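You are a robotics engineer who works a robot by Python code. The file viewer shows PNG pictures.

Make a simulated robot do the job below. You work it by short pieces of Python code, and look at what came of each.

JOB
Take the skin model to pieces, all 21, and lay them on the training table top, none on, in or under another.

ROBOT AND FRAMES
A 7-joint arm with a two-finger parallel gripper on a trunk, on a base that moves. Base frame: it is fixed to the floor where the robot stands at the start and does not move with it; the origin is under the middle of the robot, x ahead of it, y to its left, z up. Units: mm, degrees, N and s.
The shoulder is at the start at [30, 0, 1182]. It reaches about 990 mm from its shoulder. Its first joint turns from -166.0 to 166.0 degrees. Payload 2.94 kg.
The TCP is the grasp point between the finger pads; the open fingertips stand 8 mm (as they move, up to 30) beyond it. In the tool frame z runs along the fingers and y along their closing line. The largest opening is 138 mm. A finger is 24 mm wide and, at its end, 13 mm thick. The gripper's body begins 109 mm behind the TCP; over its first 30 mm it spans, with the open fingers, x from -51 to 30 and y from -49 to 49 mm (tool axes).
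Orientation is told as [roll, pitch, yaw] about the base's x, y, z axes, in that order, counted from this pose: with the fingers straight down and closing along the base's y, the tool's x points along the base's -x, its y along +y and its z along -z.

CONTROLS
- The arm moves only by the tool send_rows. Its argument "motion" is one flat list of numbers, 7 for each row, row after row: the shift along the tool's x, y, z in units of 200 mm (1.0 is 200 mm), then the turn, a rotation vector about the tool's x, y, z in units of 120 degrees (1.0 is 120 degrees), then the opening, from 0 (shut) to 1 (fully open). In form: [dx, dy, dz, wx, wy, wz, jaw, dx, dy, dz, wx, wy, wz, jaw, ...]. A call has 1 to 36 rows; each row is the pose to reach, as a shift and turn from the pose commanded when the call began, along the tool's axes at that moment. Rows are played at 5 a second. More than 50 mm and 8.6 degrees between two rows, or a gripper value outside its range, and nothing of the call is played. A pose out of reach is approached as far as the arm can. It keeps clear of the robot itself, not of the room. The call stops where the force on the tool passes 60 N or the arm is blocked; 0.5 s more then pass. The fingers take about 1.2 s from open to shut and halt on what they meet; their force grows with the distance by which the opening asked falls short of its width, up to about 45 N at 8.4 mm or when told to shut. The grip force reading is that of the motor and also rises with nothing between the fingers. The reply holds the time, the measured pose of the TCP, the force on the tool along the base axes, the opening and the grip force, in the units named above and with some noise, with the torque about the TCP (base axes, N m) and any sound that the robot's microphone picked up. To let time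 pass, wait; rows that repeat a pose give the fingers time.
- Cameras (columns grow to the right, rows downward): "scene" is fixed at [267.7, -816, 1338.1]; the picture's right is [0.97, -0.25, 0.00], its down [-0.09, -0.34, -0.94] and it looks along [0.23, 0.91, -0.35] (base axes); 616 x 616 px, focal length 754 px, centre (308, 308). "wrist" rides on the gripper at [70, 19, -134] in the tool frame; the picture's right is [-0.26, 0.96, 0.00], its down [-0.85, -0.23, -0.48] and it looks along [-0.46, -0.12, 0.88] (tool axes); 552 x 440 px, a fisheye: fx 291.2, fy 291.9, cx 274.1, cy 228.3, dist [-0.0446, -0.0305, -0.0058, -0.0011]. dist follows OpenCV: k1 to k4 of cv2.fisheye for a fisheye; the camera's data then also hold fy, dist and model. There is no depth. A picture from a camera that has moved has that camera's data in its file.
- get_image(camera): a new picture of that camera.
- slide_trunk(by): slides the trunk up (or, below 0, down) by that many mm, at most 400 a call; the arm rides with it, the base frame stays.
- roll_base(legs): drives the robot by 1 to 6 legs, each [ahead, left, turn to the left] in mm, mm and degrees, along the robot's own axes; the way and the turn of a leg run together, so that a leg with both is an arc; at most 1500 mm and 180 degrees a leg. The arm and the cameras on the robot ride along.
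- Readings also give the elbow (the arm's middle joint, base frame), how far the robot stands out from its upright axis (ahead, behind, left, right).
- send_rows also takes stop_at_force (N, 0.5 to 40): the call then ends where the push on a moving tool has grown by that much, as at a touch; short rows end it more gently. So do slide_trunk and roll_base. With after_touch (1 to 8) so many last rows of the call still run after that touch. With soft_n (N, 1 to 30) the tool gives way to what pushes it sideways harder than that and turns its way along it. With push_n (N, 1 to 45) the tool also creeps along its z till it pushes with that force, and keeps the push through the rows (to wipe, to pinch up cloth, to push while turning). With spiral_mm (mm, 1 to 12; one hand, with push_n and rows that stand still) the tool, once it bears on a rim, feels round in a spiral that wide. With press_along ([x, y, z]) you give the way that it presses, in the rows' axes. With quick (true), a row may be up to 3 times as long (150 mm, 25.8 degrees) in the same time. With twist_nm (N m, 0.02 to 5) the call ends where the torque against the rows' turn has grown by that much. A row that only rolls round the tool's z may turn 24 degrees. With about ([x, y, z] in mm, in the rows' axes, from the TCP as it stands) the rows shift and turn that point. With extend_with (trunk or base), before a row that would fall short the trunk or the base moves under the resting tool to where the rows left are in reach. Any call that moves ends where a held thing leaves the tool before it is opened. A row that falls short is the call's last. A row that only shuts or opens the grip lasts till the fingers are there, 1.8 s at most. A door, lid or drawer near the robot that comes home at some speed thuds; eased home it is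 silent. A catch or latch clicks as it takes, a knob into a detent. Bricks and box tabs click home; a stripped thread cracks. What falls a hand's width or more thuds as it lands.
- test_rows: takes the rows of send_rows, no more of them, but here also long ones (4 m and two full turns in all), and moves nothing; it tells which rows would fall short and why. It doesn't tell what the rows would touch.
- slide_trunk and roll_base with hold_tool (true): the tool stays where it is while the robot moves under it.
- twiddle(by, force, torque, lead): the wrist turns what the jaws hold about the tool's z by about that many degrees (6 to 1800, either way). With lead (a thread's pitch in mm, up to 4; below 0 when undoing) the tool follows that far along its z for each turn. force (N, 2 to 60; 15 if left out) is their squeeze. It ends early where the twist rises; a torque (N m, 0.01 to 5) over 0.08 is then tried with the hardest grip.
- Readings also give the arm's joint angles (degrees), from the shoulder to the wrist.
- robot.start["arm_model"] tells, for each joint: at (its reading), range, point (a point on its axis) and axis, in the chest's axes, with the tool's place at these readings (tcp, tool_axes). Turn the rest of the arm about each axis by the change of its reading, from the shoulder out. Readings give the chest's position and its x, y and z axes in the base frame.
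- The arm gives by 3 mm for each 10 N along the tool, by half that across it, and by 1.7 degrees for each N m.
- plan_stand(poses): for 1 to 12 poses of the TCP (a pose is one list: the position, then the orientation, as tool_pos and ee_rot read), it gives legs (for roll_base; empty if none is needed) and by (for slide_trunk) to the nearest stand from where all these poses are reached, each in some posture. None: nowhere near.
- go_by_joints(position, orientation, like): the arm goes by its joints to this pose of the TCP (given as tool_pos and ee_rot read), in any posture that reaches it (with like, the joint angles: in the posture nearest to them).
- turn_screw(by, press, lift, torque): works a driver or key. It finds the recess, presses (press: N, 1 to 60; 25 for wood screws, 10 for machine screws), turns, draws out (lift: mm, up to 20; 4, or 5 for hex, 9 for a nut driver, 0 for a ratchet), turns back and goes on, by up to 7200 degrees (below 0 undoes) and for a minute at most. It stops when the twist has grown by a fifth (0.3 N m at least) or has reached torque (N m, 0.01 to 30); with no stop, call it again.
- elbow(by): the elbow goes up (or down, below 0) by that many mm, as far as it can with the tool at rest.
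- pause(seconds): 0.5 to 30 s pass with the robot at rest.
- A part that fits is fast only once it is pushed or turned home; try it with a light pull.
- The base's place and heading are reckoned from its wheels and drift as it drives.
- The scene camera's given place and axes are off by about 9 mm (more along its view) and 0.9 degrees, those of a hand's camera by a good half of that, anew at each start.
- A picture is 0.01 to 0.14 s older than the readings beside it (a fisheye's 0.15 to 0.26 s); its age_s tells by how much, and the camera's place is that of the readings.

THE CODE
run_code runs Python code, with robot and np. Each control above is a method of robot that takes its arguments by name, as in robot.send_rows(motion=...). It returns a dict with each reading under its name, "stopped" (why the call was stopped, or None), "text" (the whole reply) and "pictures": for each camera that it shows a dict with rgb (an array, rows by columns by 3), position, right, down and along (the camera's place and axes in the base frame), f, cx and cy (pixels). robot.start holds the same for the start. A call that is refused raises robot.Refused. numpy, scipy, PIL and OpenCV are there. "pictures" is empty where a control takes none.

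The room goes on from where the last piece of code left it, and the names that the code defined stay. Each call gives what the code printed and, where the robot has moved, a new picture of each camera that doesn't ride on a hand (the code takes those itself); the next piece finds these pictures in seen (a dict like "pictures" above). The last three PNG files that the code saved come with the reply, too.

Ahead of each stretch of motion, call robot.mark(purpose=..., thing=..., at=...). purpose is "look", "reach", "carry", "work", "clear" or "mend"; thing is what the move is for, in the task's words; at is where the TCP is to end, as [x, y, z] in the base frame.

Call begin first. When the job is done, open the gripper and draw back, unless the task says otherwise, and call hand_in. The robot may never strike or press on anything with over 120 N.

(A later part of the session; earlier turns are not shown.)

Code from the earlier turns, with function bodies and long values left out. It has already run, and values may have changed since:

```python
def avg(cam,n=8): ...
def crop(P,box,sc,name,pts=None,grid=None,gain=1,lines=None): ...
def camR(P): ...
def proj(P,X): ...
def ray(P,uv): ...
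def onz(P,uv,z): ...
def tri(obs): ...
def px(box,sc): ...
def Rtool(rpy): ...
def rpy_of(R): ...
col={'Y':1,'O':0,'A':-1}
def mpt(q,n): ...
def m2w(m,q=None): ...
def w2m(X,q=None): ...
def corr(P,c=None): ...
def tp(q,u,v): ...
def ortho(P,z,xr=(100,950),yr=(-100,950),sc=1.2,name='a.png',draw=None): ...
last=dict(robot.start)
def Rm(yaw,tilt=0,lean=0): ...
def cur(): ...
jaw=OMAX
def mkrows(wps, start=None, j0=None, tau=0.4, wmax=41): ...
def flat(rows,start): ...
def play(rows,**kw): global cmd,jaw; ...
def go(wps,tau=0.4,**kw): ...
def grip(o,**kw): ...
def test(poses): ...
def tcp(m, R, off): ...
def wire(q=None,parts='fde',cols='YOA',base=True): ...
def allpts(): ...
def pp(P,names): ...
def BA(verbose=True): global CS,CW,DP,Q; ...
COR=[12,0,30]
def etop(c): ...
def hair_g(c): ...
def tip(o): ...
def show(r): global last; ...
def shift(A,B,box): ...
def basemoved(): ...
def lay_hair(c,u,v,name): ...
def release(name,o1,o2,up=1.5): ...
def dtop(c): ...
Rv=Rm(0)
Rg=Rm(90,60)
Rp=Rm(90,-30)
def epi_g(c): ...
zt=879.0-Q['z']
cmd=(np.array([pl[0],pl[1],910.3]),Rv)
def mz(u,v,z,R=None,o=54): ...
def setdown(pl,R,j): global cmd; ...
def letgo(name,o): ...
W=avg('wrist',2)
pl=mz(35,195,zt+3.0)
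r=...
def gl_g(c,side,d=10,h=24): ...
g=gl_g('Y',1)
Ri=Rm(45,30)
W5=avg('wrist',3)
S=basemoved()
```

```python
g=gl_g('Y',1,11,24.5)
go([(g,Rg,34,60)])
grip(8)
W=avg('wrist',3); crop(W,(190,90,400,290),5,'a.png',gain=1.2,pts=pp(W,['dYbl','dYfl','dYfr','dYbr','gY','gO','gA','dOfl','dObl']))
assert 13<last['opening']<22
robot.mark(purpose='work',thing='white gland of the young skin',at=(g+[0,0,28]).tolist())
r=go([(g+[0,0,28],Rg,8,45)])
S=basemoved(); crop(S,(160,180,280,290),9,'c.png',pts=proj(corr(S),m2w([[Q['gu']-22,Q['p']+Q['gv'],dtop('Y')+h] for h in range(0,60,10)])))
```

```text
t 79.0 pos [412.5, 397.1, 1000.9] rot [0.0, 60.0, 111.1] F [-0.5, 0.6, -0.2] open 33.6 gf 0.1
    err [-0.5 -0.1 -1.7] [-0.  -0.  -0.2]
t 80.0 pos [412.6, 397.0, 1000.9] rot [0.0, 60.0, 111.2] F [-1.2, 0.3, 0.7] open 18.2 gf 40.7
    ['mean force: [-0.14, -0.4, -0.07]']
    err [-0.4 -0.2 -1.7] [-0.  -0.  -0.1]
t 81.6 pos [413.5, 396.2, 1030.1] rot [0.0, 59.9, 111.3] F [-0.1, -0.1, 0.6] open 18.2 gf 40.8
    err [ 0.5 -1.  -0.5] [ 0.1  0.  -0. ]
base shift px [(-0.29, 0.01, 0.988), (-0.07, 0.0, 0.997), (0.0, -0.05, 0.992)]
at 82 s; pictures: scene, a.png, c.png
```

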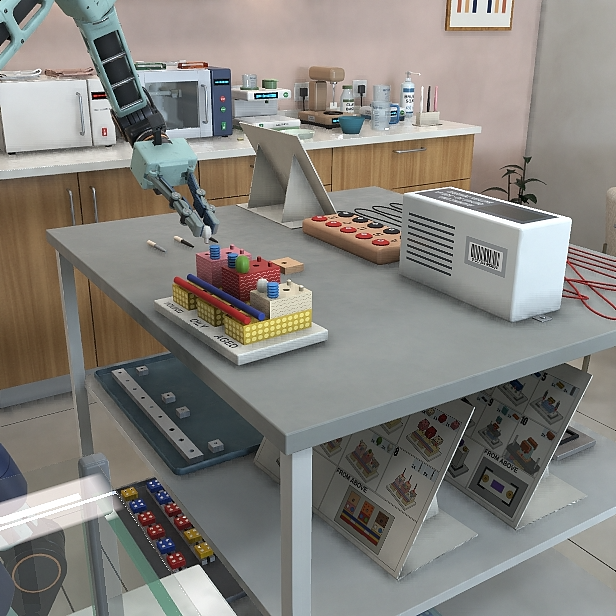

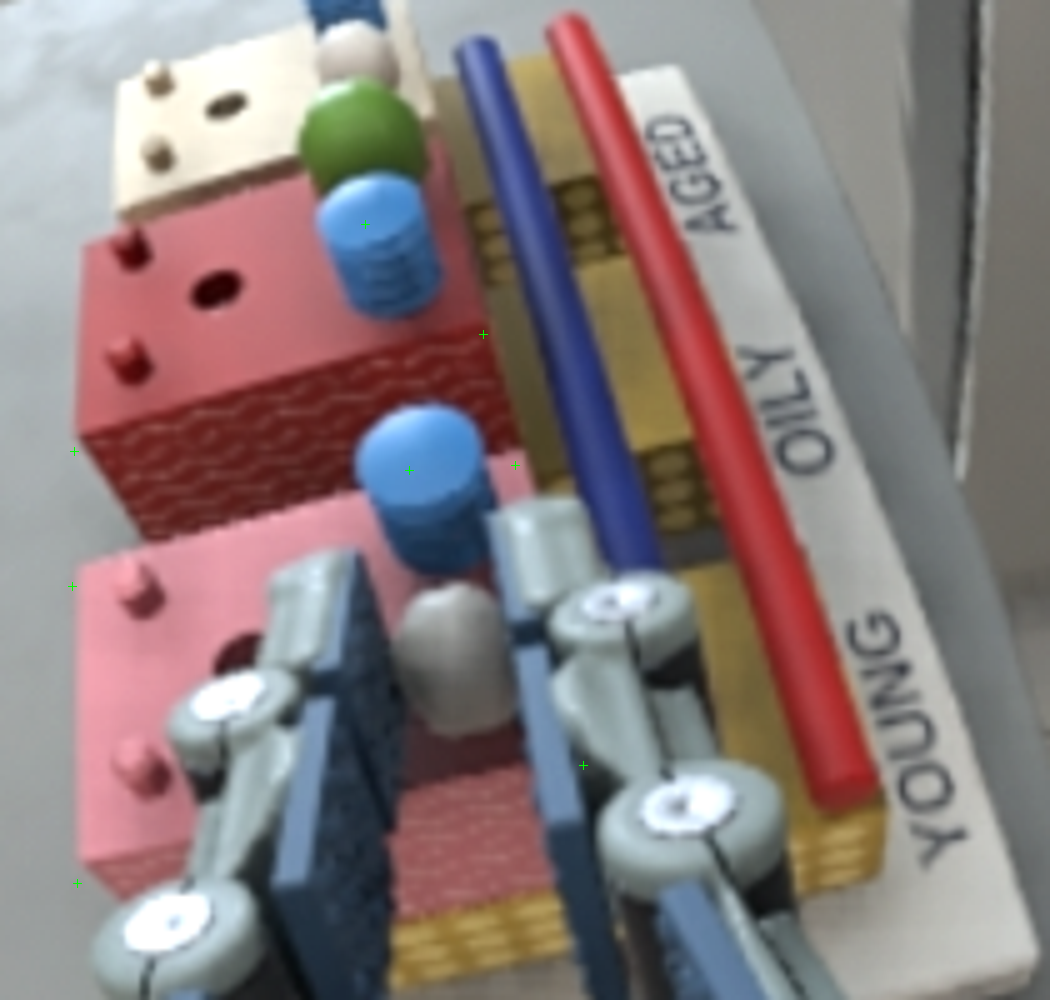

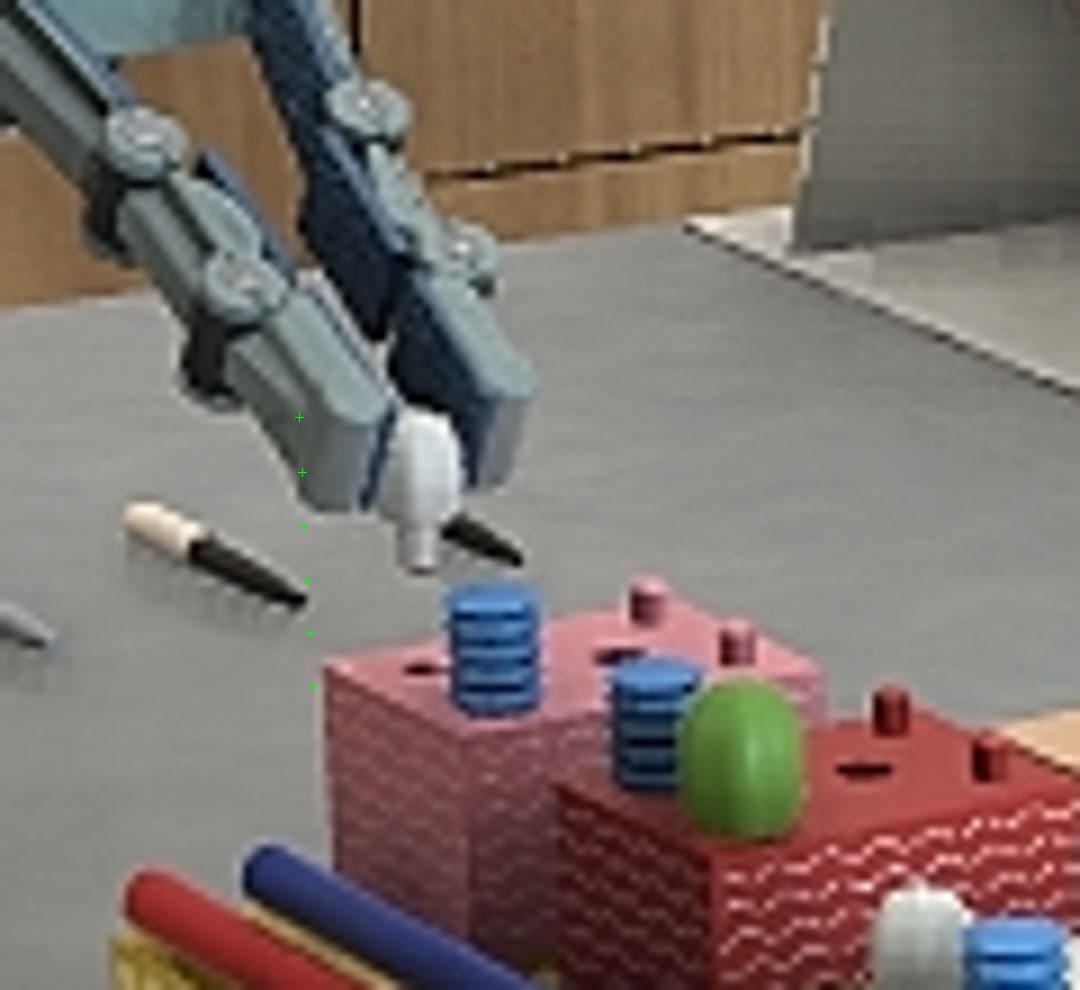

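```python
def boxpts(lo,hi,step=6):
    ax=[np.linspace(a,b,max(2,int(np.ceil((b-a)/step))+1)) for a,b in zip(lo,hi)]
    G=np.stack(np.meshgrid(*ax,indexing='ij'),-1).reshape(-1,3); return G[((G==np.array(lo))|(G==np.array(hi))).any(1)]
def toolpts(o):
    t=tip(o); P=[boxpts([-51,-49,-190],[30,49,-109],12),boxpts([52,-2,-185],[105,40,-122],10)]
    for s in(1,-1):
        P+=[boxpts([-12,o/2,t-26],[12,o/2+13,t])*[1,s,1],boxpts([-16,o/2+2,t-85],[16,o/2+22,t-26],8)*[1,s,1]]
    return np.vstack(P)
OB={'base':([Q['bu0'],-Q['bw'],zt],[Q['bu1'],Q['bw'],0]),'red':([Q['ru']-6,-109,30],[Q['ru']+6,109,42]),'blue':([Q['vu']-6,-109,30],[Q['vu']+6,109,42]),'box':([295,-270,zt],[420,40,170])}
for c in 'YOA':
    v=Q['p']*col[c]; OB['f'+c]=([-Q['Lf'],v-27,0],[0,v+27,Q['hf']]); OB['d'+c]=([-Q['Ld'],v-27,Q['hf']],[0,v+27,dtop(c)]); OB['p'+c]=([-15,v-20,dtop(c)],[-7,v+20,dtop(c)+9])
    for s in(1,-1):
        rr,hh=(12,26) if (c,s)==('O',-1) else (9.3,21)
        OB['g'+c+'+-'[s<0]]=([Q['gu']-rr,v+s*Q['gv']-rr,dtop(c)],[Q['gu']+rr,v+s*Q['gv']+rr,dtop(c)+hh])
for u in(165,100,35): OB['e%d'%u]=([u-22,168,zt],[u+22,222,zt+14])
for u in(140,80,20): OB['h%d'%u]=([u-6,424,zt],[u+6,512,zt+11])
def clear(rows,held=None,o=None,skip=()):
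    out=[]
    for p,R,j in rows:
        P=toolpts(o or max(j,5))
        if held is not None: P=np.vstack([P,held])
        M=w2m(P@R.T+p); best=(999,'')
        for k,(lo,hi) in OB.items():
            if k in skip: continue
            d=np.linalg.norm(np.maximum(np.maximum(np.array(lo)-M,M-np.array(hi)),0),axis=1).min()
            if d<best[0]: best=(d,k)
        out.append(best)
    print('  clr',' '.join('%s:%.0f'%(k,d) for d,k in out)); return np.array([d for d,k in out])
def holdpts(lo,hi,p,R): return (m2w(boxpts(lo,hi))-p)@R
def lay_gland(key,g,u,v,name,j,w,lifted=False):
    lo,hi=OB.pop(key); c=(np.array(lo)+hi)/2
    H=np.vstack([holdpts(lo,hi,g,Rg),holdpts([c[0]-3,c[1]-3,lo[2]-9],[c[0]+3,c[1]+3,lo[2]],g,Rg)])
    pl=tcp([u,v,880.3-Q['z']],Rp,COR); Ri=Rm(90,25)
    wp=[] if lifted else [(g+[0,0,28],Rg,j,55)]
    if key[1]=='A': wp+=[(tcp([-58,-45,127],Rm(90,56),COR),Rm(90,56),j,130)]
    wp+=[(tcp([-60+0.3*(u+60),175,122],Ri,COR),Ri,j,220),(pl+[0,0,38],Rp,j,220),(pl+[0,0,5],Rp,j,80),(pl,Rp,j,20)]
    rows=mkrows(wp); d=clear(rows,H,w); assert d[3:].min()>6
    robot.mark(purpose='carry',thing=name,at=pl.tolist())
    r=play(rows); assert not r['stopped'] and abs(r['opening']-w)<3
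    release(name,w+6,w+15,1.0)
    OB['L'+key]=([u-w/2,v+2,zt],[u+w/2,v+34,zt+w])
def reach_gland(c,s,name,o=34,d=11):
    g=gl_g(c,s,d,24.5); Ri=Rm(90,25); key='g'+c+'+-'[s<0]
    u=w2m(cmd[0])[0]
    rows=mkrows([(cmd[0]+[0,0,42],Rp,jaw,100),(tcp([-60+0.3*(u+60),205,125],Ri,COR),Ri,o,220),(g-Rg[:,2]*36+[0,0,14 if c=='A' else 5],Rg,o,220),(g,Rg,o,70)])
    dd=clear(rows,skip=[key]); assert dd.min()>2
    robot.mark(purpose='reach',thing=name,at=g.tolist())
    r=play(rows); assert not r['stopped']
    return g
lay_gland('gY+',g,30,360,'white gland of the young skin',8,18.2,True)
W=avg('wrist',2); crop(W,(120,80,420,380),3,'a.png',gain=1.2)
g=reach_gland('Y',-1,'blue gland of the young skin',d=10)
W=avg('wrist',2); crop(W,(190,90,400,290),4,'b.png',gain=1.2)
S=basemoved(); crop(S,(130,180,330,310),6,'c.png')
```

```text
clr gY-:17 dY:20 dY:35 dY:53 dY:73 dY:87 e35:93 e35:87 e35:87 e35:93 h20:86 h20:61 h20:44 h20:34 h20:31 h20:31 h20:31
t 85.0 pos [411.9, 650.6, 912.4] rot [-0.3, -30.2, 111.5] F [-0.2, 0.4, 0.1] open 18.2 gf 40.4
    err [ 0.8 -0.8  0.1] [ 0.3 -0.2  0. ]
t 86.0 pos [411.3, 650.7, 914.1] rot [-0.3, -30.2, 111.5] F [-0.5, -0.5, 0.5] open 33.7 gf 0.0
    err [ 0.2 -0.7  0.8] [ 0.3 -0.2  0. ]
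  clr LgY+:7 LgY+:9 LgY+:24 LgY+:43 LgY+:62 LgY+:82 e35:98 e35:104 e35:113 dY:102 dY:81 pY:59 pY:39 pY:22 pY:19 dY:12 dY:5 dY:3
t 90.1 pos [421.9, 370.1, 1002.2] rot [-0.5, 59.9, 110.7] F [-0.4, -0.7, 0.0] open 33.7 gf 0.2
    err [-1.1 -1.7 -0.4] [ 0.2 -0.2 -0.2]
base shift px [(-0.28, 0.02, 0.988), (-0.07, 0.02, 0.998), (-0.08, -0.01, 0.99)]
at 90 s; pictures: scene, a.png, b.png, c.png
```

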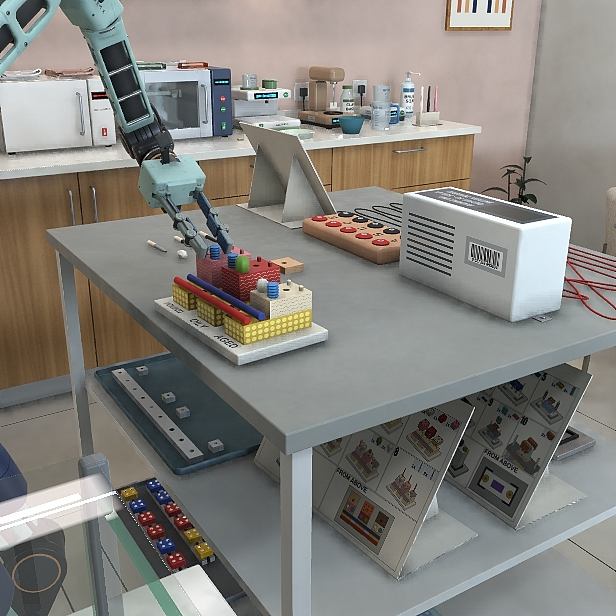

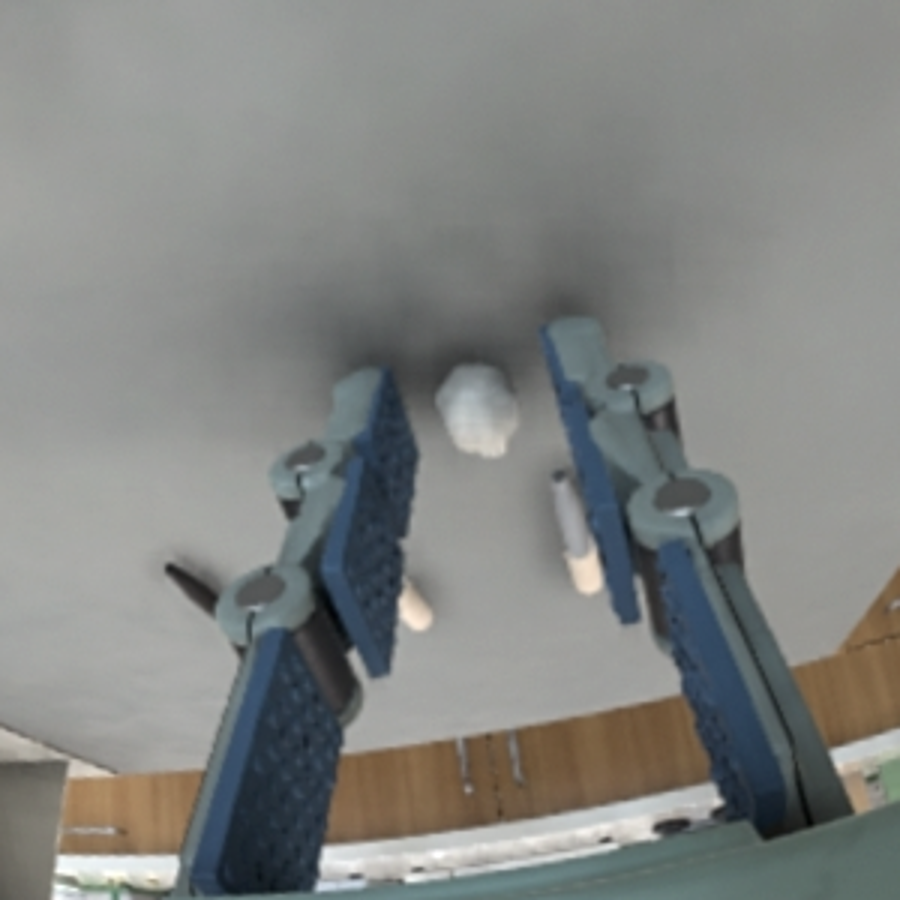

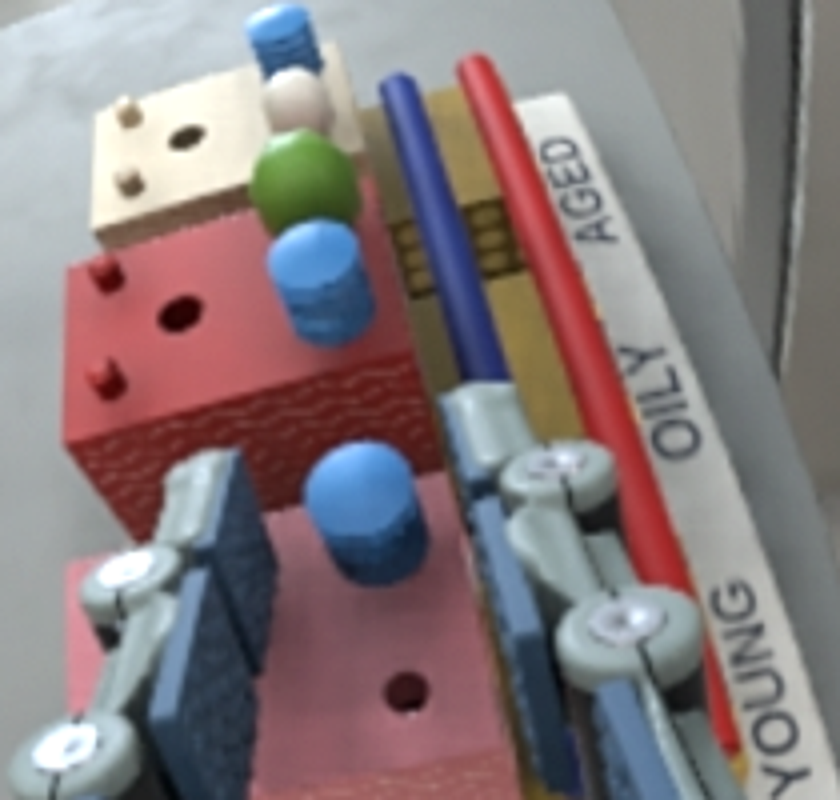

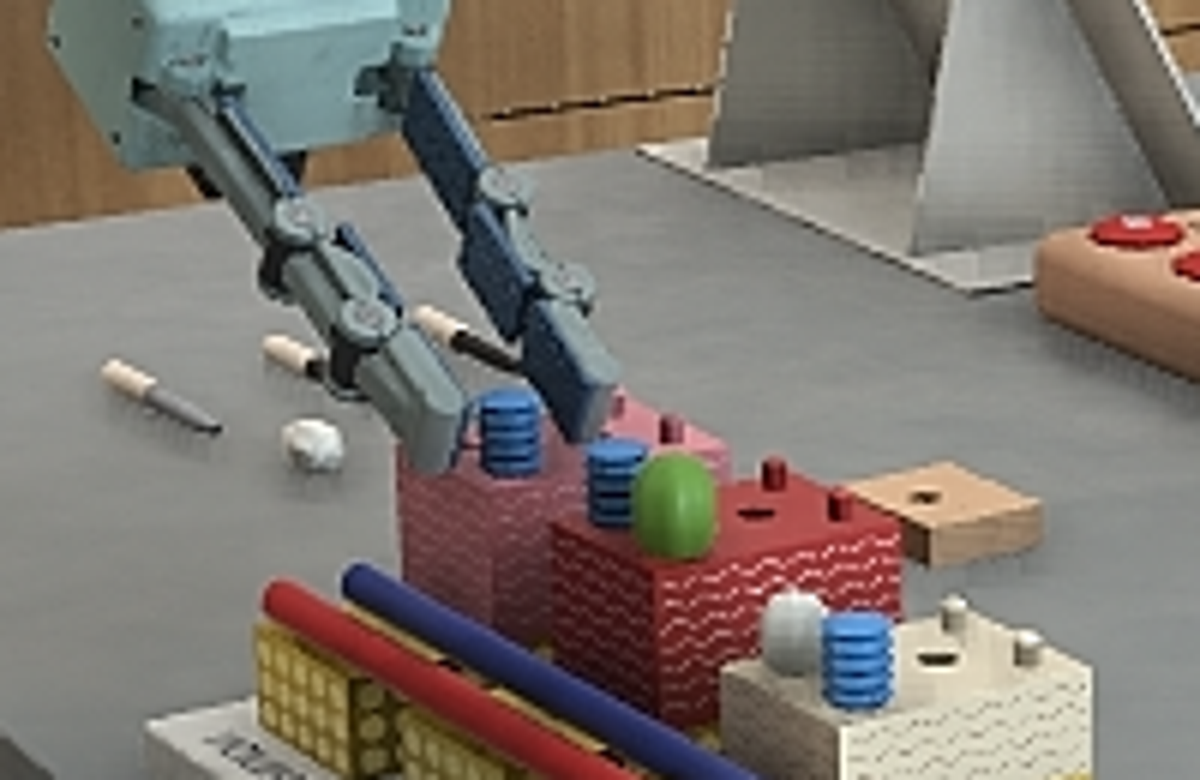

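```python
grip(8); w=last['opening']; assert 15<w<22
lay_gland('gY-',g,150,360,'blue gland of the young skin',8,w)
W=avg('wrist',2); crop(W,(120,80,420,380),2.5,'a.png',gain=1.2)
g=reach_gland('O',1,'blue gland of the oily skin',d=10)
W=avg('wrist',2); crop(W,(190,90,400,290),4,'b.png',gain=1.2)
S=basemoved(); crop(S,(130,180,330,310),6,'c.png')
```

```text
t 90.8 pos [421.8, 370.5, 1002.3] rot [-0.5, 59.9, 110.7] F [0.2, 0.3, -0.6] open 17.9 gf 42.5
    ['mean force: [0.16, -0.22, 0.09]']
    err [-1.2 -1.3 -0.3] [ 0.2 -0.2 -0.2]
  clr dY:0 dY:2 dY:12 dY:18 dY:19 pY:34 dY:59 dY:80 e35:92 e35:85 e100:87 LgY+:84 LgY+:78 h140:64 h140:45 h140:34 h140:31 h140:31 h140:31
t 95.0 pos [523.9, 694.4, 912.5] rot [-0.3, -30.1, 111.2] F [0.6, 0.2, 0.0] open 17.9 gf 42.5
    err [ 1.  -0.6  0.2] [ 0.2 -0.2 -0.3]
t 96.0 pos [522.3, 694.5, 913.2] rot [-0.3, -30.1, 111.2] F [0.2, -0.4, 0.2] open 32.2 gf 0.1
    err [-0.6 -0.5 -0.1] [ 0.2 -0.2 -0.3]
  clr LgY-:7 LgY-:9 LgY-:24 LgY-:44 LgY-:62 LgY+:84 e100:98 e35:104 e35:113 dY:98 dY:70 pY:41 pY:20 pY:20 pY:21 dO:12 dO:5 dO:3
t 100.1 pos [442.5, 319.2, 1000.7] rot [-0.2, 59.8, 111.2] F [-0.2, 0.5, -0.3] open 32.2 gf 0.1
    err [-0.5 -1.2 -1.6] [ 0.2 -0.   0.1]
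base shift px [(-0.3, 0.03, 0.988), (-0.07, 0.02, 0.997), (0.11, 0.09, 0.987)]
at 100 s; pictures: scene, a.png, b.png, c.png
```

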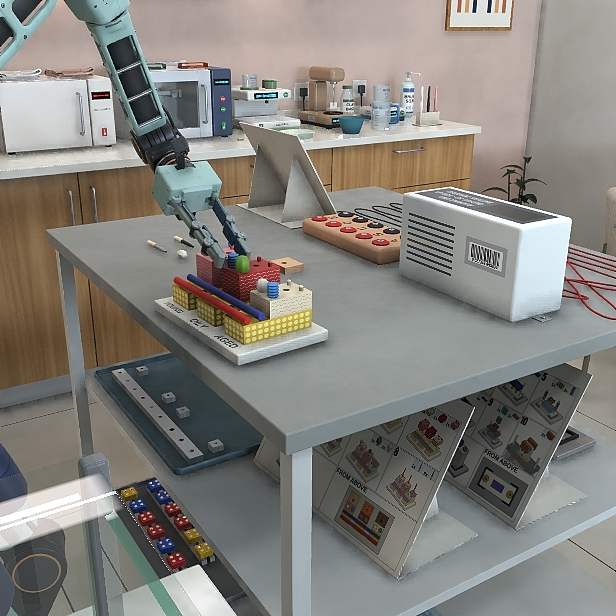

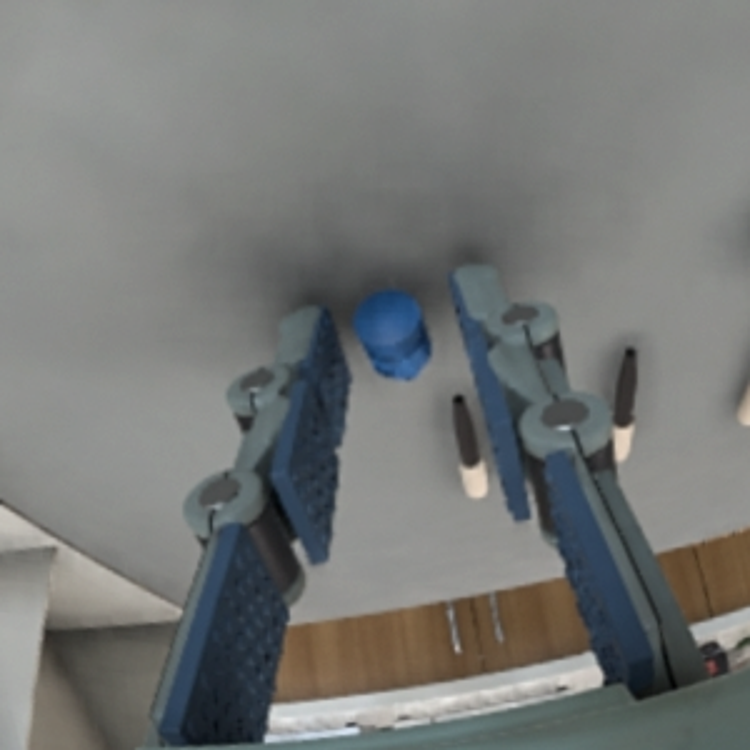

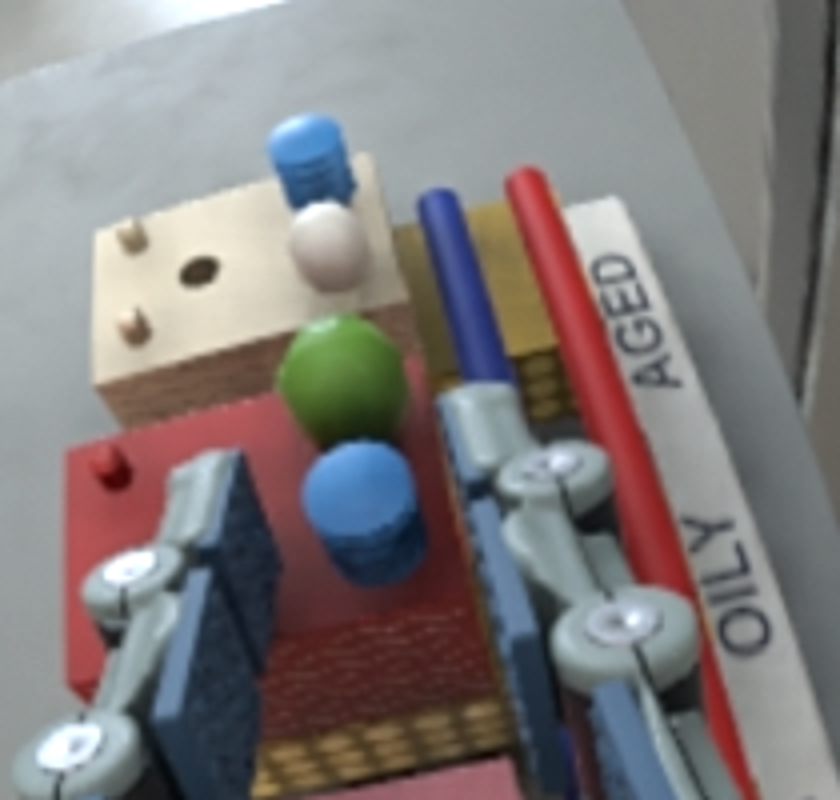

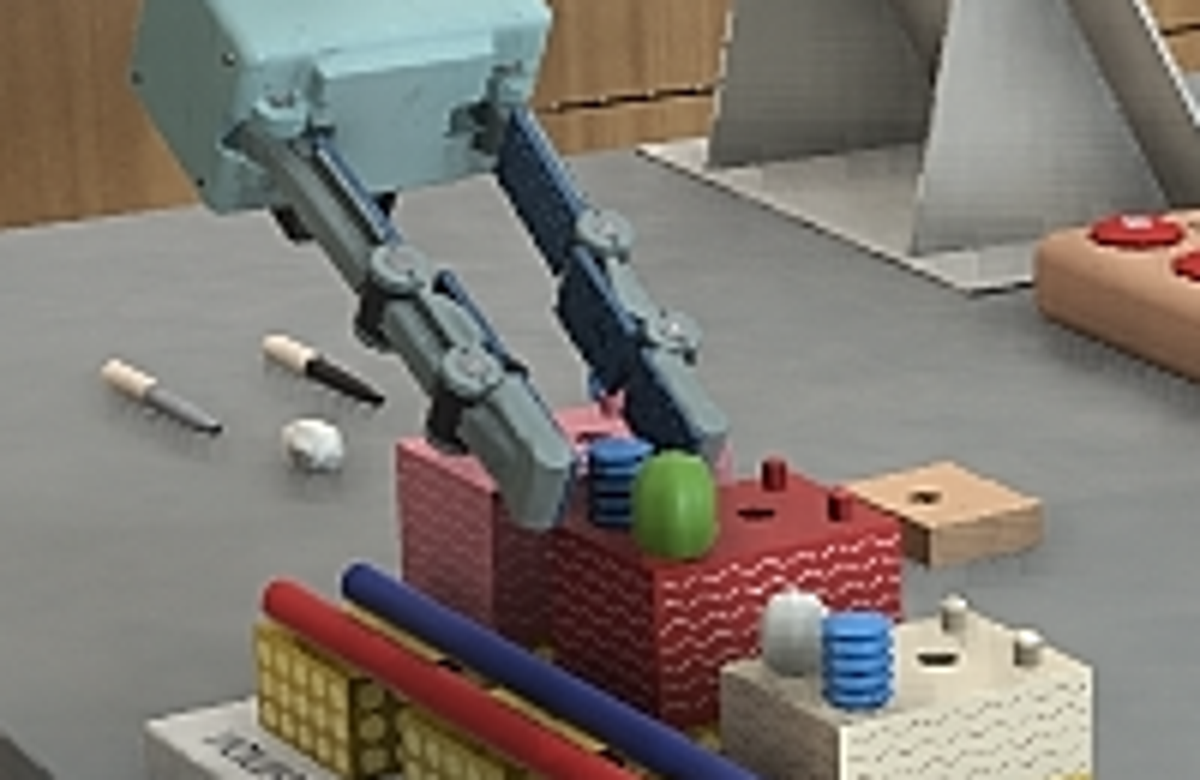

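```python
grip(8); w=last['opening']; assert 15<w<22
lay_gland('gO+',g,90,360,'blue gland of the oily skin',8,w)
W=avg('wrist',2); crop(W,(120,80,420,380),2.5,'a.png',gain=1.2)
g=reach_gland('O',-1,'green gland of the oily skin',o=40,d=13)
W=avg('wrist',2); crop(W,(190,90,400,290),4,'b.png',gain=1.2)
S=basemoved(); crop(S,(130,180,330,310),6,'c.png')
```

```text
t 100.8 pos [444.0, 319.4, 1002.1] rot [-0.2, 59.8, 111.2] F [-0.1, 0.6, 0.5] open 18.3 gf 42.4
    ['mean force: [-0.24, 0.1, 0.06]']
    err [ 1.  -1.  -0.2] [ 0.2 -0.   0.1]
  clr dO:0 dO:2 gO-:9 dO:19 dY:19 pY:21 dY:49 dY:78 e35:93 e35:85 e35:87 LgY+:68 LgY+:49 LgY+:41 LgY+:32 LgY+:29 LgY+:27 LgY+:24 LgY+:24
t 105.0 pos [467.2, 672.3, 912.8] rot [0.0, -30.1, 111.2] F [0.1, -0.2, -1.0] open 18.3 gf 42.3
    err [ 0.2 -0.9  0.5] [ 0.1  0.  -0.1]
t 106.0 pos [467.6, 673.7, 913.9] rot [0.0, -30.1, 111.3] F [0.6, 0.4, -0.9] open 33.5 gf 0.1
    err [0.6 0.5 0.6] [ 0.1  0.  -0. ]
  clr LgO+:7 LgO+:8 LgO+:22 LgO+:40 LgO+:58 LgO+:77 e35:98 e35:101 e35:110 dY:107 dY:80 pY:49 pY:22 pY:20 pO:20 pO:16 dO:11 dO:5 dO:3
t 110.1 pos [455.6, 291.5, 1002.3] rot [0.3, 59.9, 111.6] F [0.4, -1.4, -0.2] open 39.0 gf 0.1
    err [ 1.2  0.2 -0. ] [0.  0.2 0. ]
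base shift px [(-0.33, 0.04, 0.985), (-0.06, 0.04, 0.997), (0.11, 0.04, 0.986)]
at 110 s; pictures: scene, a.png, b.png, c.png
```

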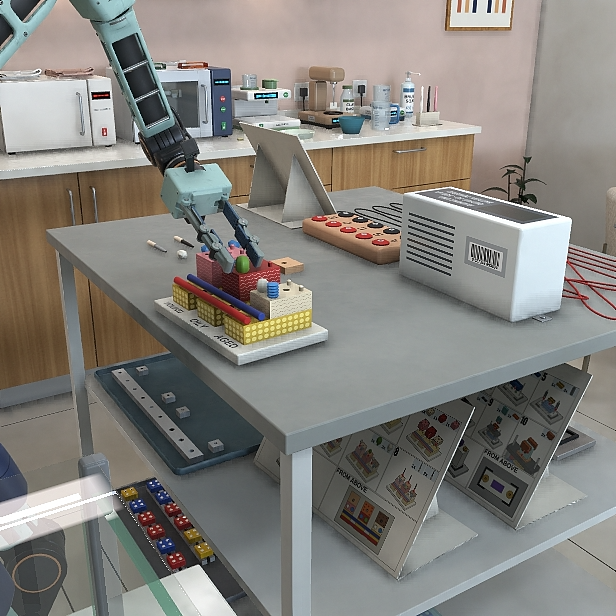

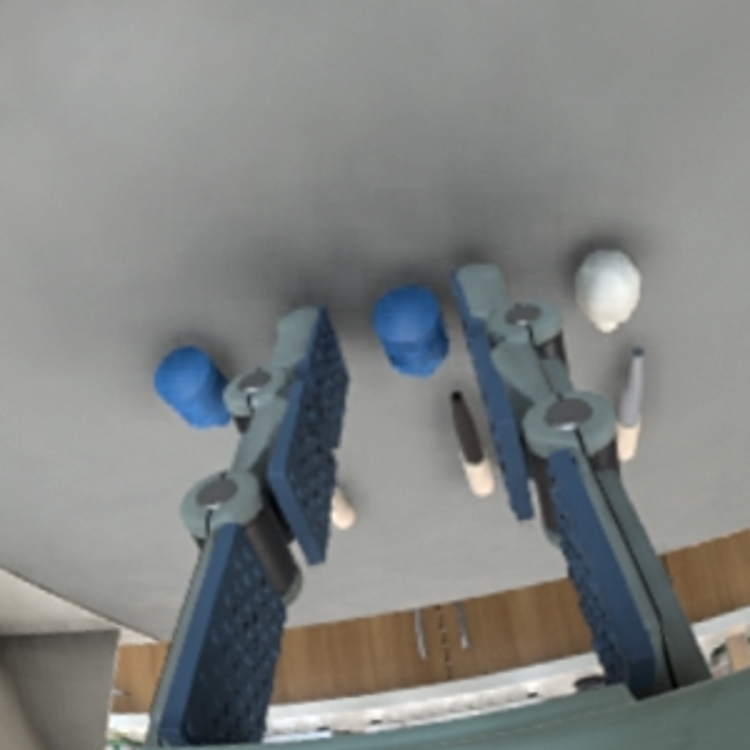

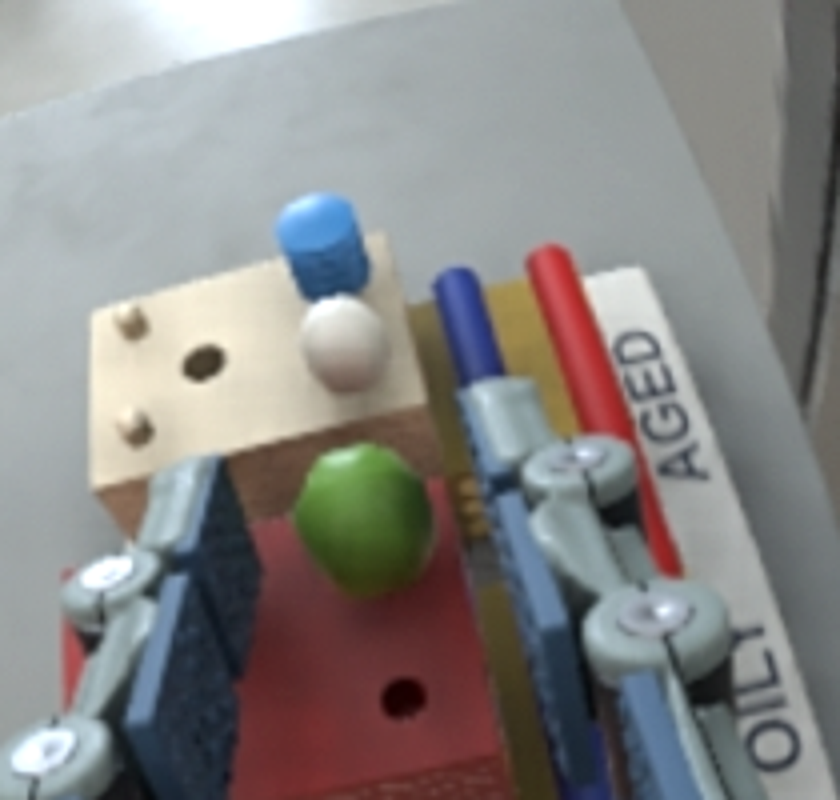

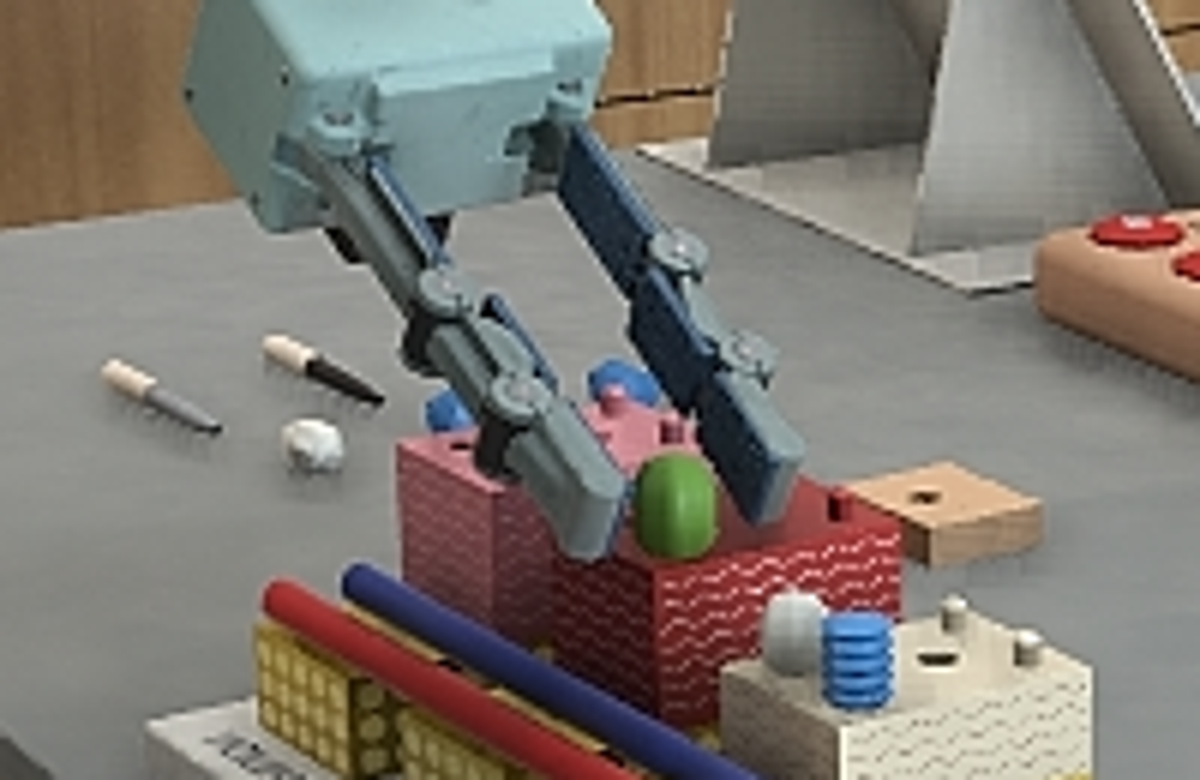

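```python
grip(13); w=last['opening']; assert 18<w<28
lay_gland('gO-',g,90,290,'green gland of the oily skin',13,w)
W=avg('wrist',2); crop(W,(120,80,420,380),2.5,'a.png',gain=1.2)
g=reach_gland('A',1,'white gland of the aged skin',o=34,d=11)
W=avg('wrist',2); crop(W,(190,90,400,290),4,'b.png',gain=1.2)
S=basemoved(); crop(S,(130,180,330,310),6,'c.png')
```

```text
t 110.9 pos [455.6, 291.5, 1002.4] rot [0.3, 59.9, 111.7] F [0.5, -0.6, -0.9] open 22.7 gf 36.5
    ['mean force: [0.26, -0.07, 0.28]']
    err [1.2 0.2 0.1] [0.  0.2 0.1]
  clr dO:0 dO:1 dO:11 dO:18 dY:22 dY:21 pY:27 dY:62 dY:81 e35:89 e35:77 e35:71 e35:65 e100:62 LgO+:59 LgO+:46 LgO+:40 LgO+:39 LgO+:39 LgO+:39
t 115.2 pos [492.2, 607.5, 912.3] rot [0.1, -29.9, 111.3] F [1.1, -0.3, -0.7] open 22.7 gf 36.3
    err [-0.2 -0.5  0. ] [-0.1  0.   0. ]
t 116.3 pos [492.6, 608.1, 913.8] rot [-0.1, -30.3, 111.3] F [0.2, 0.5, -0.4] open 37.1 gf 0.0
    err [0.2 0.1 0.5] [ 0.3  0.  -0.1]
  clr LgO-:7 LgO-:8 LgO-:19 LgO-:35 LgO-:52 LgO-:66 LgO-:82 e35:100 e35:110 dY:96 pY:67 pY:36 pY:19 pY:26 pO:16 dO:18 pO:12 pO:9 dA:6 dA:3
t 120.7 pos [473.6, 240.3, 984.6] rot [0.0, 60.0, 111.1] F [-0.8, 0.2, -0.3] open 34.4 gf 0.1
    err [-0.1 -1.4 -2.1] [-0.  -0.  -0.2]
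base shift px [(-0.34, 0.12, 0.982), (-0.09, 0.04, 0.997), (0.11, -0.01, 0.988)]
at 121 s; pictures: scene, a.png, b.png, c.png
```

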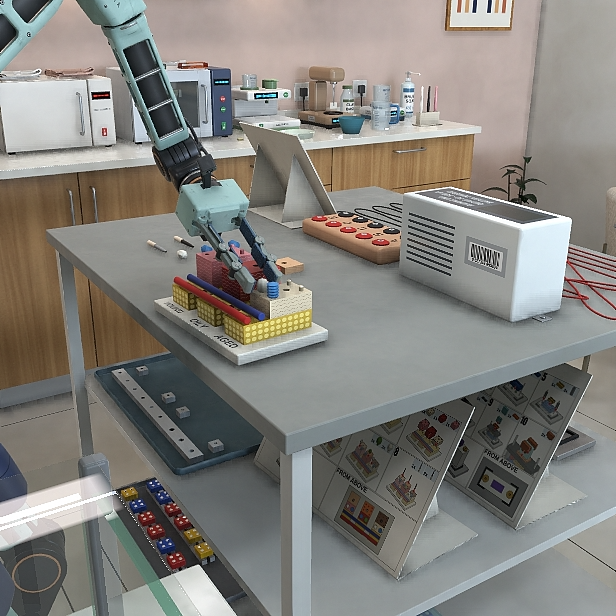

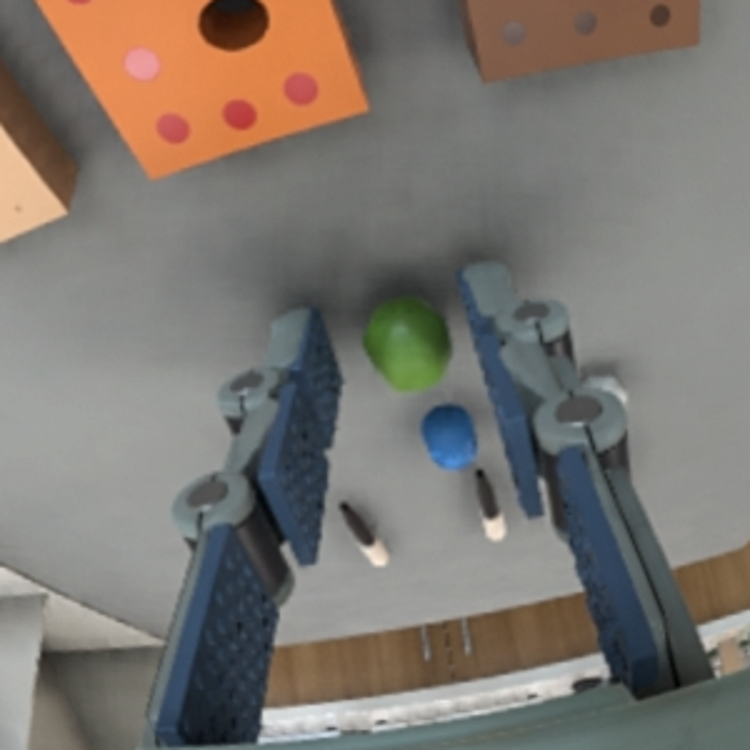

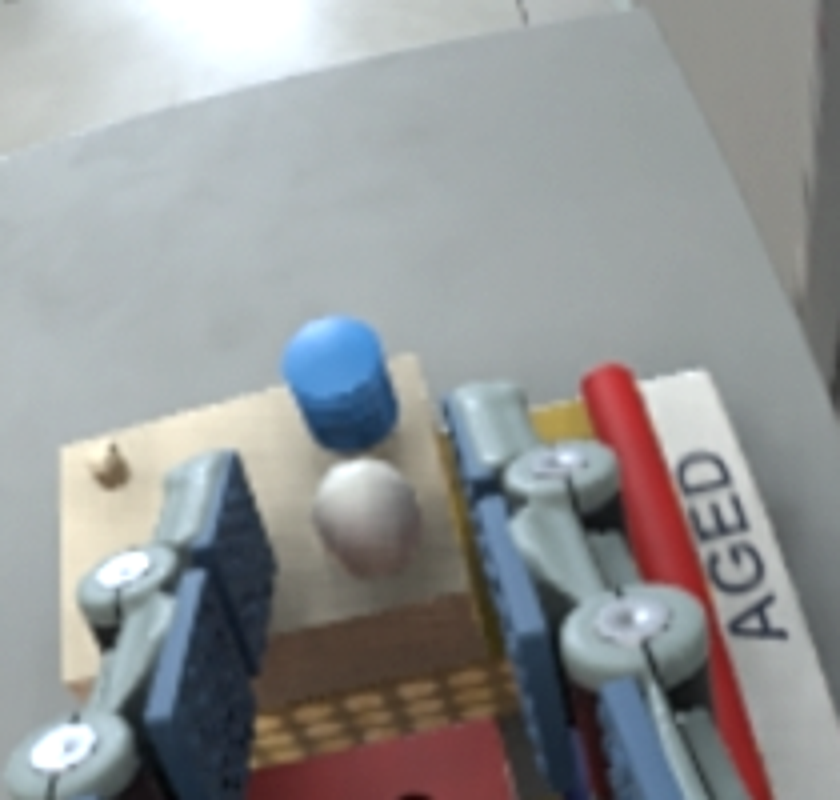

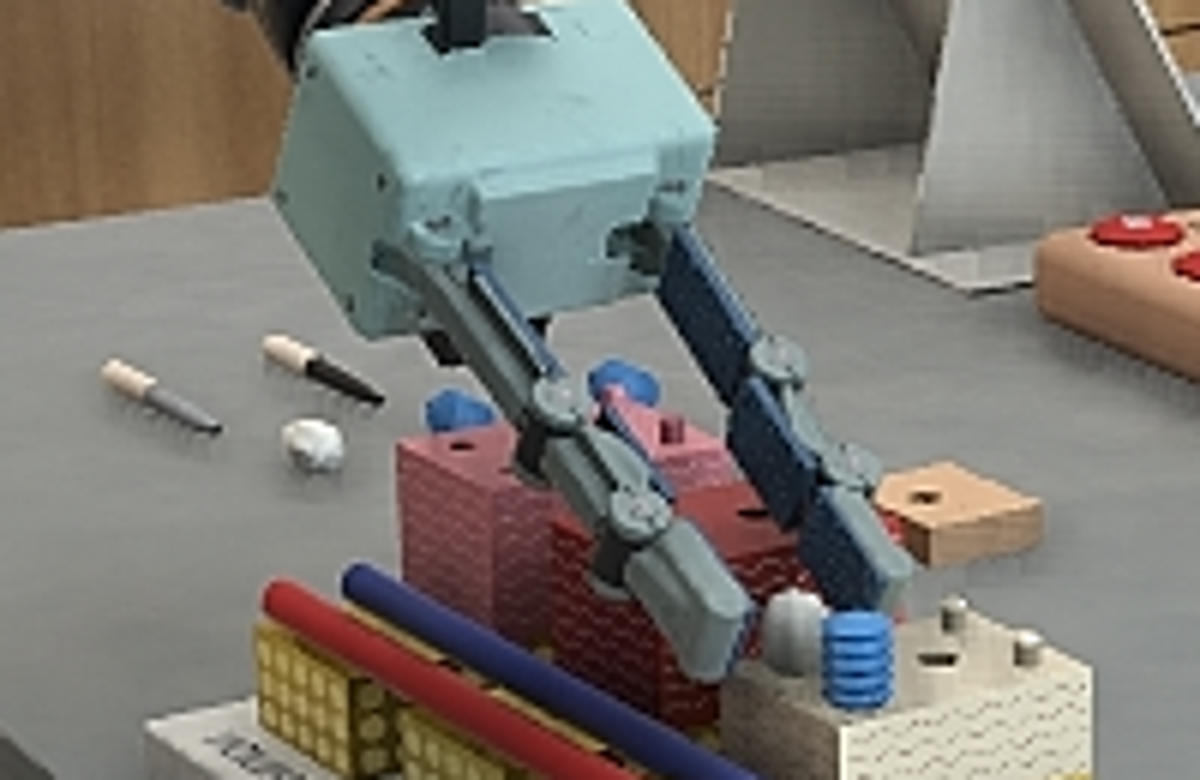

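```python
grip(8); w=last['opening']; assert 15<w<22
lay_gland('gA+',g,30,290,'white gland of the aged skin',8,w)
W=avg('wrist',2); crop(W,(120,80,420,380),2.5,'a.png',gain=1.2)
g=reach_gland('A',-1,'blue gland of the aged skin',o=34,d=10)
W=avg('wrist',2); crop(W,(190,90,400,290),4,'b.png',gain=1.2)
S=basemoved(); crop(S,(130,180,330,310),6,'c.png')
```

```text
t 121.7 pos [473.6, 240.2, 984.6] rot [0.0, 60.0, 111.1] F [-0.4, 0.1, 1.1] open 17.9 gf 34.8
    ['mean force: [-0.03, 0.14, 0.23]']
    err [-0.1 -1.5 -2.1] [-0.  -0.  -0.2]
  clr dA:0 dA:2 gA-:11 dA:24 dO:18 dO:21 dY:21 dY:22 dY:44 dY:73 dY:87 e35:84 e35:74 e35:68 e35:63 LgO-:45 LgO-:31 dY:25 dY:19 dY:16 dY:16
t 126.1 pos [438.0, 585.9, 912.5] rot [0.0, -30.1, 111.2] F [0.5, -0.3, 0.0] open 17.9 gf 35.3
    err [ 1.5 -0.3  0.2] [ 0.1  0.  -0.1]
t 127.1 pos [437.5, 585.8, 913.0] rot [0.0, -30.1, 111.2] F [-0.2, 0.1, 0.0] open 32.3 gf 0.0
    err [ 1.  -0.4 -0.3] [ 0.1  0.  -0.1]
  clr LgA+:7 LgA+:8 LgA+:22 LgA+:39 LgA+:55 LgA+:69 LgA+:83 e35:98 e35:109 dY:100 dY:75 pY:43 pY:21 pY:21 pO:17 pO:22 pO:25 pA:20 dA:13 dA:6 dA:3
t 131.7 pos [482.6, 216.7, 985.6] rot [-0.2, 59.9, 110.8] F [-0.4, 0.5, -0.1] open 32.3 gf 0.1
    err [-1.   0.4 -1.1] [ 0.1 -0.1 -0.3]
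base shift px [(-0.37, 0.11, 0.981), (-0.08, 0.03, 0.997), (0.13, 0.08, 0.986)]
at 132 s; pictures: scene, a.png, b.png, c.png
```

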